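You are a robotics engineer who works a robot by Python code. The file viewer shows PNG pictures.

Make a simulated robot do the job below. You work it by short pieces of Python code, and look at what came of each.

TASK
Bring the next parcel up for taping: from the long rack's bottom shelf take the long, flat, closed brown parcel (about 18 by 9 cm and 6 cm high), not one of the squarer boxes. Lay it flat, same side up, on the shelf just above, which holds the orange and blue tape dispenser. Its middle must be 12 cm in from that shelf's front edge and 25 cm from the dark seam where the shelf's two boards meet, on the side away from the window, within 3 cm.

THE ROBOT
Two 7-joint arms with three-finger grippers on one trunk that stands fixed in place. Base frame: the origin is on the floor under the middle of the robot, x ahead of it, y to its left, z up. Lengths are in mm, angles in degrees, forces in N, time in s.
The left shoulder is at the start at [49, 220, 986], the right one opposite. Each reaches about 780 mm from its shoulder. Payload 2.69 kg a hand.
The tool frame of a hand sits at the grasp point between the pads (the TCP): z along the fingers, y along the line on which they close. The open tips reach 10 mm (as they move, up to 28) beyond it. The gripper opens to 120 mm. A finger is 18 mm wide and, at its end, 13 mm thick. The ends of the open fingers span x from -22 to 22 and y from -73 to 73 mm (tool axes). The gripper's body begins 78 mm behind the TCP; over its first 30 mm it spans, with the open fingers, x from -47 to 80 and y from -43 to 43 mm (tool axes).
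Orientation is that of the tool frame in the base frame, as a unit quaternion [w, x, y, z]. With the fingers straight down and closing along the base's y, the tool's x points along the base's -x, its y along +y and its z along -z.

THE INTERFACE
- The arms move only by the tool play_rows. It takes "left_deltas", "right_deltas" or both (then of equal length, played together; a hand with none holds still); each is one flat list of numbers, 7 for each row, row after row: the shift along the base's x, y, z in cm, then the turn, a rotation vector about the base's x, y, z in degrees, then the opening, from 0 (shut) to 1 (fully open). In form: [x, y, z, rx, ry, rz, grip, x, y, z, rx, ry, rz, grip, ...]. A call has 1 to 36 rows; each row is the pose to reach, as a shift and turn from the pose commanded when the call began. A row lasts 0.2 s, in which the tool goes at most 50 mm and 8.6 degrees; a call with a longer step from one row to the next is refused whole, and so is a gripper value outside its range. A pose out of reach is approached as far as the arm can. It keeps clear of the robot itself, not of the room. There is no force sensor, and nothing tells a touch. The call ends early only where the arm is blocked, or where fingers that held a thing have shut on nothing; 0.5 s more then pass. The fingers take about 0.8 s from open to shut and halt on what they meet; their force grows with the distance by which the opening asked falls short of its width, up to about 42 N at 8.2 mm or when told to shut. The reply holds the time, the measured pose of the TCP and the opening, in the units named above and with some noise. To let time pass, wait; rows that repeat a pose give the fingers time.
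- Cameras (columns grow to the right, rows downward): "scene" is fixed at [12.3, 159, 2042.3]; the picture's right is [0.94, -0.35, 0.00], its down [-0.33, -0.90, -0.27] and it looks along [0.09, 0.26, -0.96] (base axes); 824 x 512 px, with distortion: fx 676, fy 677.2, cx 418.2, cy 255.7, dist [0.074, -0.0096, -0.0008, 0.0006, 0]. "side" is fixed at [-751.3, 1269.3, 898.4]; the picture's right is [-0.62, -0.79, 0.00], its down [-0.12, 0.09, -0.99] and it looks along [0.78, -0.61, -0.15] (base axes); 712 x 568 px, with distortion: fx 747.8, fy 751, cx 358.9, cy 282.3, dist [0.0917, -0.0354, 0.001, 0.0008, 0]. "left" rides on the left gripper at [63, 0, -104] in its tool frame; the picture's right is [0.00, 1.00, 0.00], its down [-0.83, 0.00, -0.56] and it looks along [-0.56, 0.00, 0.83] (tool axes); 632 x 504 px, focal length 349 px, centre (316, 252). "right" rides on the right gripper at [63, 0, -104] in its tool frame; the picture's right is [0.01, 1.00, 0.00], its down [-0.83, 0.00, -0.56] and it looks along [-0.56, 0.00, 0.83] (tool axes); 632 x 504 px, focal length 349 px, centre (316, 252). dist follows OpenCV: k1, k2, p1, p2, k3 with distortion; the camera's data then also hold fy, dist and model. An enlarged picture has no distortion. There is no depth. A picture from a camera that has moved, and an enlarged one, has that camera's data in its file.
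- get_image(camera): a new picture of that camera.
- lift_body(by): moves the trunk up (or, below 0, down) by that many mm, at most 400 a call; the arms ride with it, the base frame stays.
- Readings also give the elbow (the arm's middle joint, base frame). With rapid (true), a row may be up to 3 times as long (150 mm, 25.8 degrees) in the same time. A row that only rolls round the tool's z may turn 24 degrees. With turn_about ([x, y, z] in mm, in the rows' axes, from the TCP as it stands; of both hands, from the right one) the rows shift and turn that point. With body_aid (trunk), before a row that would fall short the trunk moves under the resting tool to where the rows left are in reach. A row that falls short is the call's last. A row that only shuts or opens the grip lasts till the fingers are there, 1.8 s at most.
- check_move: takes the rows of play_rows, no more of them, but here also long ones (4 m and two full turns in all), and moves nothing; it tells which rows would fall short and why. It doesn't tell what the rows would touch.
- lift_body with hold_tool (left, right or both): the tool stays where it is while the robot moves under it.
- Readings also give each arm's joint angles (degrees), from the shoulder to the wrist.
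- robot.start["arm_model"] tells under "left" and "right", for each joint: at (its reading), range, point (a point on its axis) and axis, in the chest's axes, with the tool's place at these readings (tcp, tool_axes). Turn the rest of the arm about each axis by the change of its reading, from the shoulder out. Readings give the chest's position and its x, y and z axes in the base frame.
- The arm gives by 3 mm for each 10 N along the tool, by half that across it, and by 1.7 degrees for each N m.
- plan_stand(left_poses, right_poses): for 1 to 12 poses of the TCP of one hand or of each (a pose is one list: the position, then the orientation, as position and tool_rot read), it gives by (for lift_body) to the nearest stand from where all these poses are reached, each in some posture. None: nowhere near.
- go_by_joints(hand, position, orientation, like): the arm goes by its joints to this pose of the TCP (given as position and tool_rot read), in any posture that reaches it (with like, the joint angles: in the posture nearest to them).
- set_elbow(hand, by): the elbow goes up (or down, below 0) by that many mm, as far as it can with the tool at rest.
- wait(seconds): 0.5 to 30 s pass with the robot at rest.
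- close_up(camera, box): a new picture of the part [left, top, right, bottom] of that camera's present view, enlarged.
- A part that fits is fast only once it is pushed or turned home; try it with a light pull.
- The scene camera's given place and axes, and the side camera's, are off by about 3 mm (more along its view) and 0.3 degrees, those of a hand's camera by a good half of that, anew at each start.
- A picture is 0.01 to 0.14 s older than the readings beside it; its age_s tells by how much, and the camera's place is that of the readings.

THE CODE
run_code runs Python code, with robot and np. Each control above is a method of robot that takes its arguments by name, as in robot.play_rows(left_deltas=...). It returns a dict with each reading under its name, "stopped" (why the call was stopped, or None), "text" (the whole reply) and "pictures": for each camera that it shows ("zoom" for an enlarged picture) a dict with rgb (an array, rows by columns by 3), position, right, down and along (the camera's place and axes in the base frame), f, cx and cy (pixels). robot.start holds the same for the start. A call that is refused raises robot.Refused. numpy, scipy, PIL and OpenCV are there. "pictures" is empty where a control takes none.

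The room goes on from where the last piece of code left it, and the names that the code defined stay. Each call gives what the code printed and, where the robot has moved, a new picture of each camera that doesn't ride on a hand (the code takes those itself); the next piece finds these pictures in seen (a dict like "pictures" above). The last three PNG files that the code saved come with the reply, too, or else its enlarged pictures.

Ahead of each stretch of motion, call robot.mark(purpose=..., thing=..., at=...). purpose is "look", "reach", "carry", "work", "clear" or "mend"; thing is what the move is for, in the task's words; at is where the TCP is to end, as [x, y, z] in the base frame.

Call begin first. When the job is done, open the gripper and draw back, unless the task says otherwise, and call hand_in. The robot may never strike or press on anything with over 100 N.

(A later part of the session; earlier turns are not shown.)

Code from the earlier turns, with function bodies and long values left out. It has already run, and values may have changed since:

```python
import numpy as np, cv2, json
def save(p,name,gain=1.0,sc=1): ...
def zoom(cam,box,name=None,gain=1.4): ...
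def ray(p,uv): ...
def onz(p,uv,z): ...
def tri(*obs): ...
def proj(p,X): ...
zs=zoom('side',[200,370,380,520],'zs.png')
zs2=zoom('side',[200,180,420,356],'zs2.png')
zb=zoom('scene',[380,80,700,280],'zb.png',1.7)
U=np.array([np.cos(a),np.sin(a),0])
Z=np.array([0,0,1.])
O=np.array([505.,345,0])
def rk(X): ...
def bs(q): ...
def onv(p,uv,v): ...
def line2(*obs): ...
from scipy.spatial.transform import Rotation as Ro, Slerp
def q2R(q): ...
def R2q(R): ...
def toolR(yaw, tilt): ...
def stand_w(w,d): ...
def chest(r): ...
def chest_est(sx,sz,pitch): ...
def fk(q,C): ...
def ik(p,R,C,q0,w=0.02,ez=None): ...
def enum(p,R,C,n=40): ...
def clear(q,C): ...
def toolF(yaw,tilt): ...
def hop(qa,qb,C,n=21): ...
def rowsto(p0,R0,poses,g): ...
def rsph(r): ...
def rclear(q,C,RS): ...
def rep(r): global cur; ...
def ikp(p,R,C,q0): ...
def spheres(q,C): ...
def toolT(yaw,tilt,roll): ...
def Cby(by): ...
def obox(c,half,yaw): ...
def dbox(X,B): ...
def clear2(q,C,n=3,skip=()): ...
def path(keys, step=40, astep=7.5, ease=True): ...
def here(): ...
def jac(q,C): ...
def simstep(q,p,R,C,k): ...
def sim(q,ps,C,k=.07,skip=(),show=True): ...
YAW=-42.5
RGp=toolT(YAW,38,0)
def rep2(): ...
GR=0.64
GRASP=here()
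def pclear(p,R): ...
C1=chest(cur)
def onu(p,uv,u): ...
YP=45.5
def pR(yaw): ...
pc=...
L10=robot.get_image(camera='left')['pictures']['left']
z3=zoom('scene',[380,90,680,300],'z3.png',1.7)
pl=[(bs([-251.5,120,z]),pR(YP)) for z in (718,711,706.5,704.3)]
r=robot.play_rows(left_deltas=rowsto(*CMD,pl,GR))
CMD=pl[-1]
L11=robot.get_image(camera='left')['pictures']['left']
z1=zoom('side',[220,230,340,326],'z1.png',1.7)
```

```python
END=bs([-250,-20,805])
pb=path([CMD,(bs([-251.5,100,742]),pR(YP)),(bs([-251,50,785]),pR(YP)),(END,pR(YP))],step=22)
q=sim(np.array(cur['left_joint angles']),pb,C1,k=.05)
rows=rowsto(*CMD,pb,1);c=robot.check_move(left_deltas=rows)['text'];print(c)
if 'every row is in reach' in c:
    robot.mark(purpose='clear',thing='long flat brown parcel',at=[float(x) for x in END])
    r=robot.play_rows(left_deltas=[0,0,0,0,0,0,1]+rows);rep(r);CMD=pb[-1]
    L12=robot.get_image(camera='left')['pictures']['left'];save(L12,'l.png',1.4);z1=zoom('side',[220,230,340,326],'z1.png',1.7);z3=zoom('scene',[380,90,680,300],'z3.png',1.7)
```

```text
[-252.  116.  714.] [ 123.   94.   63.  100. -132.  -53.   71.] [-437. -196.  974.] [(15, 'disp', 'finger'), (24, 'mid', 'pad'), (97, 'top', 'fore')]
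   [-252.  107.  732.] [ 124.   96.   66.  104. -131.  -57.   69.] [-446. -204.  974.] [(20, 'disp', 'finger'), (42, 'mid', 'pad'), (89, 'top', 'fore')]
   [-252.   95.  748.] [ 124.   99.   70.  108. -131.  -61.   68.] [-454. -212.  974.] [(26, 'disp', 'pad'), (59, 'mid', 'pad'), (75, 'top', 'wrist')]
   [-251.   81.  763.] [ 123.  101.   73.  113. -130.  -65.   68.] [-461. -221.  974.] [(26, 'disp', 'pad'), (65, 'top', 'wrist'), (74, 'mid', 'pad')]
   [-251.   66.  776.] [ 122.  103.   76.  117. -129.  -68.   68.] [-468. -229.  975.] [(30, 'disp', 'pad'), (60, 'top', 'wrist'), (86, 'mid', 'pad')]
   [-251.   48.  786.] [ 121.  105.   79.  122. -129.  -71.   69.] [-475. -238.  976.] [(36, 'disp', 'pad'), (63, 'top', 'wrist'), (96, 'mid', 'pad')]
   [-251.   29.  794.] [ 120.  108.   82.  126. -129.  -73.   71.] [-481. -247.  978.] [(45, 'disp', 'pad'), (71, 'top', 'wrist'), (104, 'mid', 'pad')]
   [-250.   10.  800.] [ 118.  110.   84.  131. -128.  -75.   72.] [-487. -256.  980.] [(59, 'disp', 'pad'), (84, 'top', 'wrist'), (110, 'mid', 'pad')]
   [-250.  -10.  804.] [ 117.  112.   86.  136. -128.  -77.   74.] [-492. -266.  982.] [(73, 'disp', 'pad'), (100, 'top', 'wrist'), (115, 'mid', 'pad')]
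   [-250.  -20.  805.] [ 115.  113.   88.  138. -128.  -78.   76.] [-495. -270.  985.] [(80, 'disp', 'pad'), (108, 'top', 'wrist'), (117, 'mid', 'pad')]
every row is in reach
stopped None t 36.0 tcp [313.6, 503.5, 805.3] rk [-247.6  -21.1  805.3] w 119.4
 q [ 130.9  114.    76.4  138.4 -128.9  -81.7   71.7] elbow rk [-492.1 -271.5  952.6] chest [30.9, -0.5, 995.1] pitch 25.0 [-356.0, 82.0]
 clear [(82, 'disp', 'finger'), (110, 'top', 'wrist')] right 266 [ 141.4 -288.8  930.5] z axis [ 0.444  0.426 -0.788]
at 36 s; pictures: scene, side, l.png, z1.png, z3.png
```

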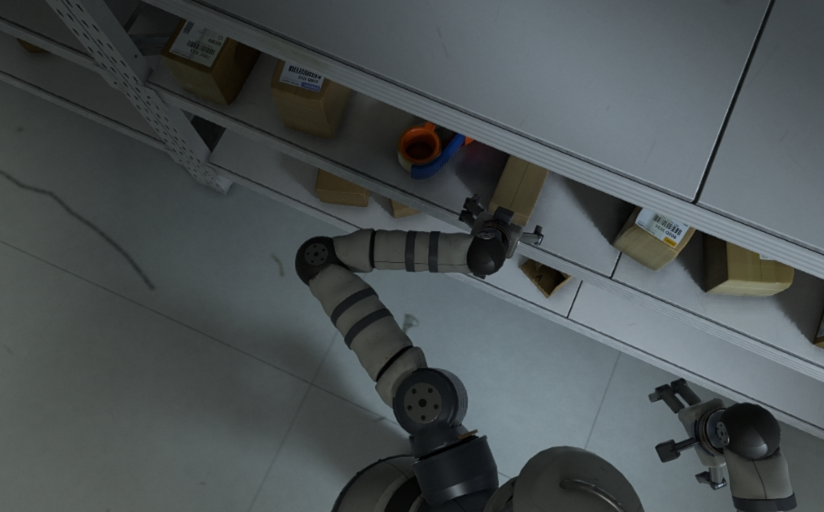

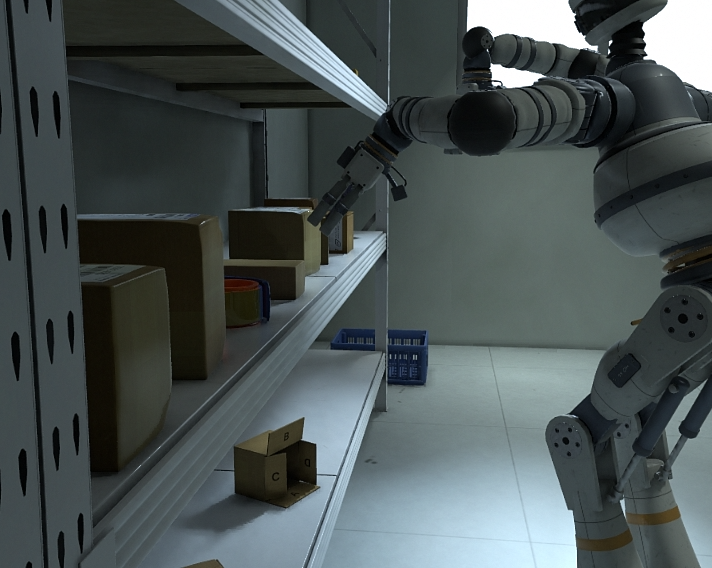

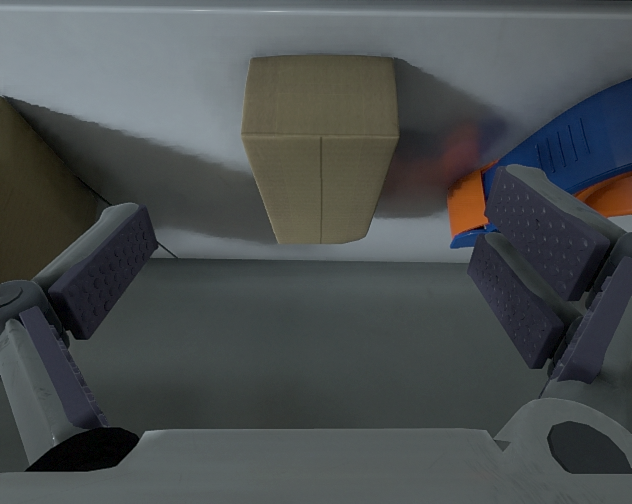

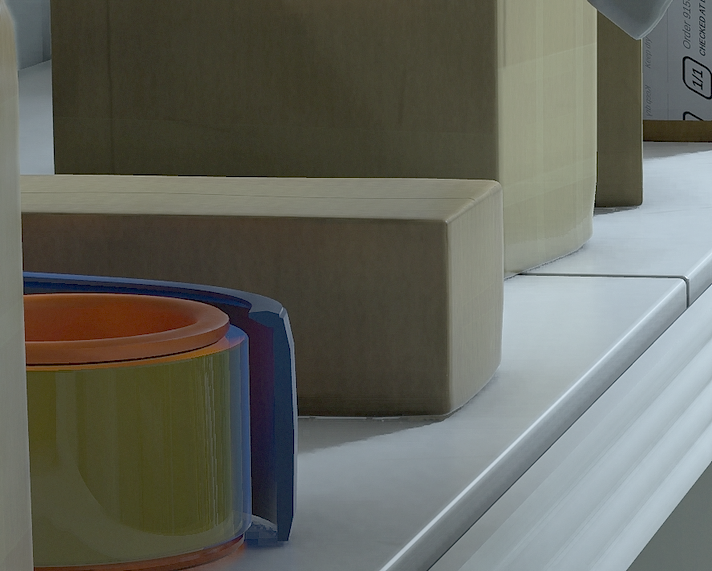

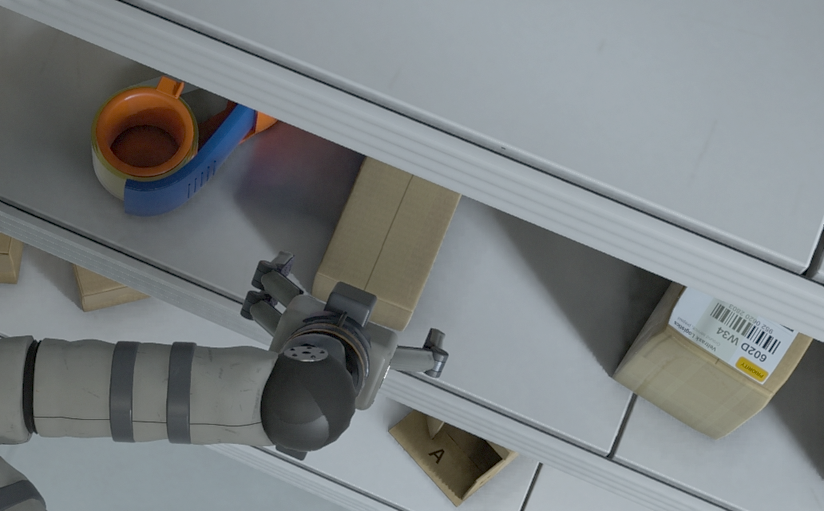

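```python
print('hand cam: tape ends',rk(onz(L12,(321,136),726)),rk(onz(L12,(321,243),726)),'edge',rk(onz(L12,(320,8),669)),'seam',rk(onz(L12,(95,193),669)),rk(onz(L12,(176,257),669)))
print('scene: tape',rk(onz(z3,(368,283),726)),rk(onz(z3,(411,177),726)),'front corner',rk(onz(z3,(412,311),726)),'seam',rk(onz(z3,(612,454),669)))
print('dispenser',rk(onz(z3,(125,213),669)),rk(onz(zb,(85,249),669)),'box',rk(onz(z3,(716,438),669)),rk(onz(zb,(708,487),669)))
```

```text
hand cam: tape ends [-249.1   27.1  726. ] [-250.4  200.9  726. ] edge [-247.6   -2.5  669. ] seam [ -0.9 207.5 669. ] [6.000e-01 4.418e+02 6.690e+02]
scene: tape [-245.   39.  726.] [-247.8  144.1  726. ] front corner [-201.8   31.1  726. ] seam [  2.9   3.4 669. ]
dispenser [-468.7   33.6  669. ] [-469.    33.6  669. ] box [ 79.4  53.5 669. ] [ 80.8  52.8 669. ]
at 36 s; pictures: none, as the robot has not moved
```

Request:
hand_in()

```text
Handed in.
```

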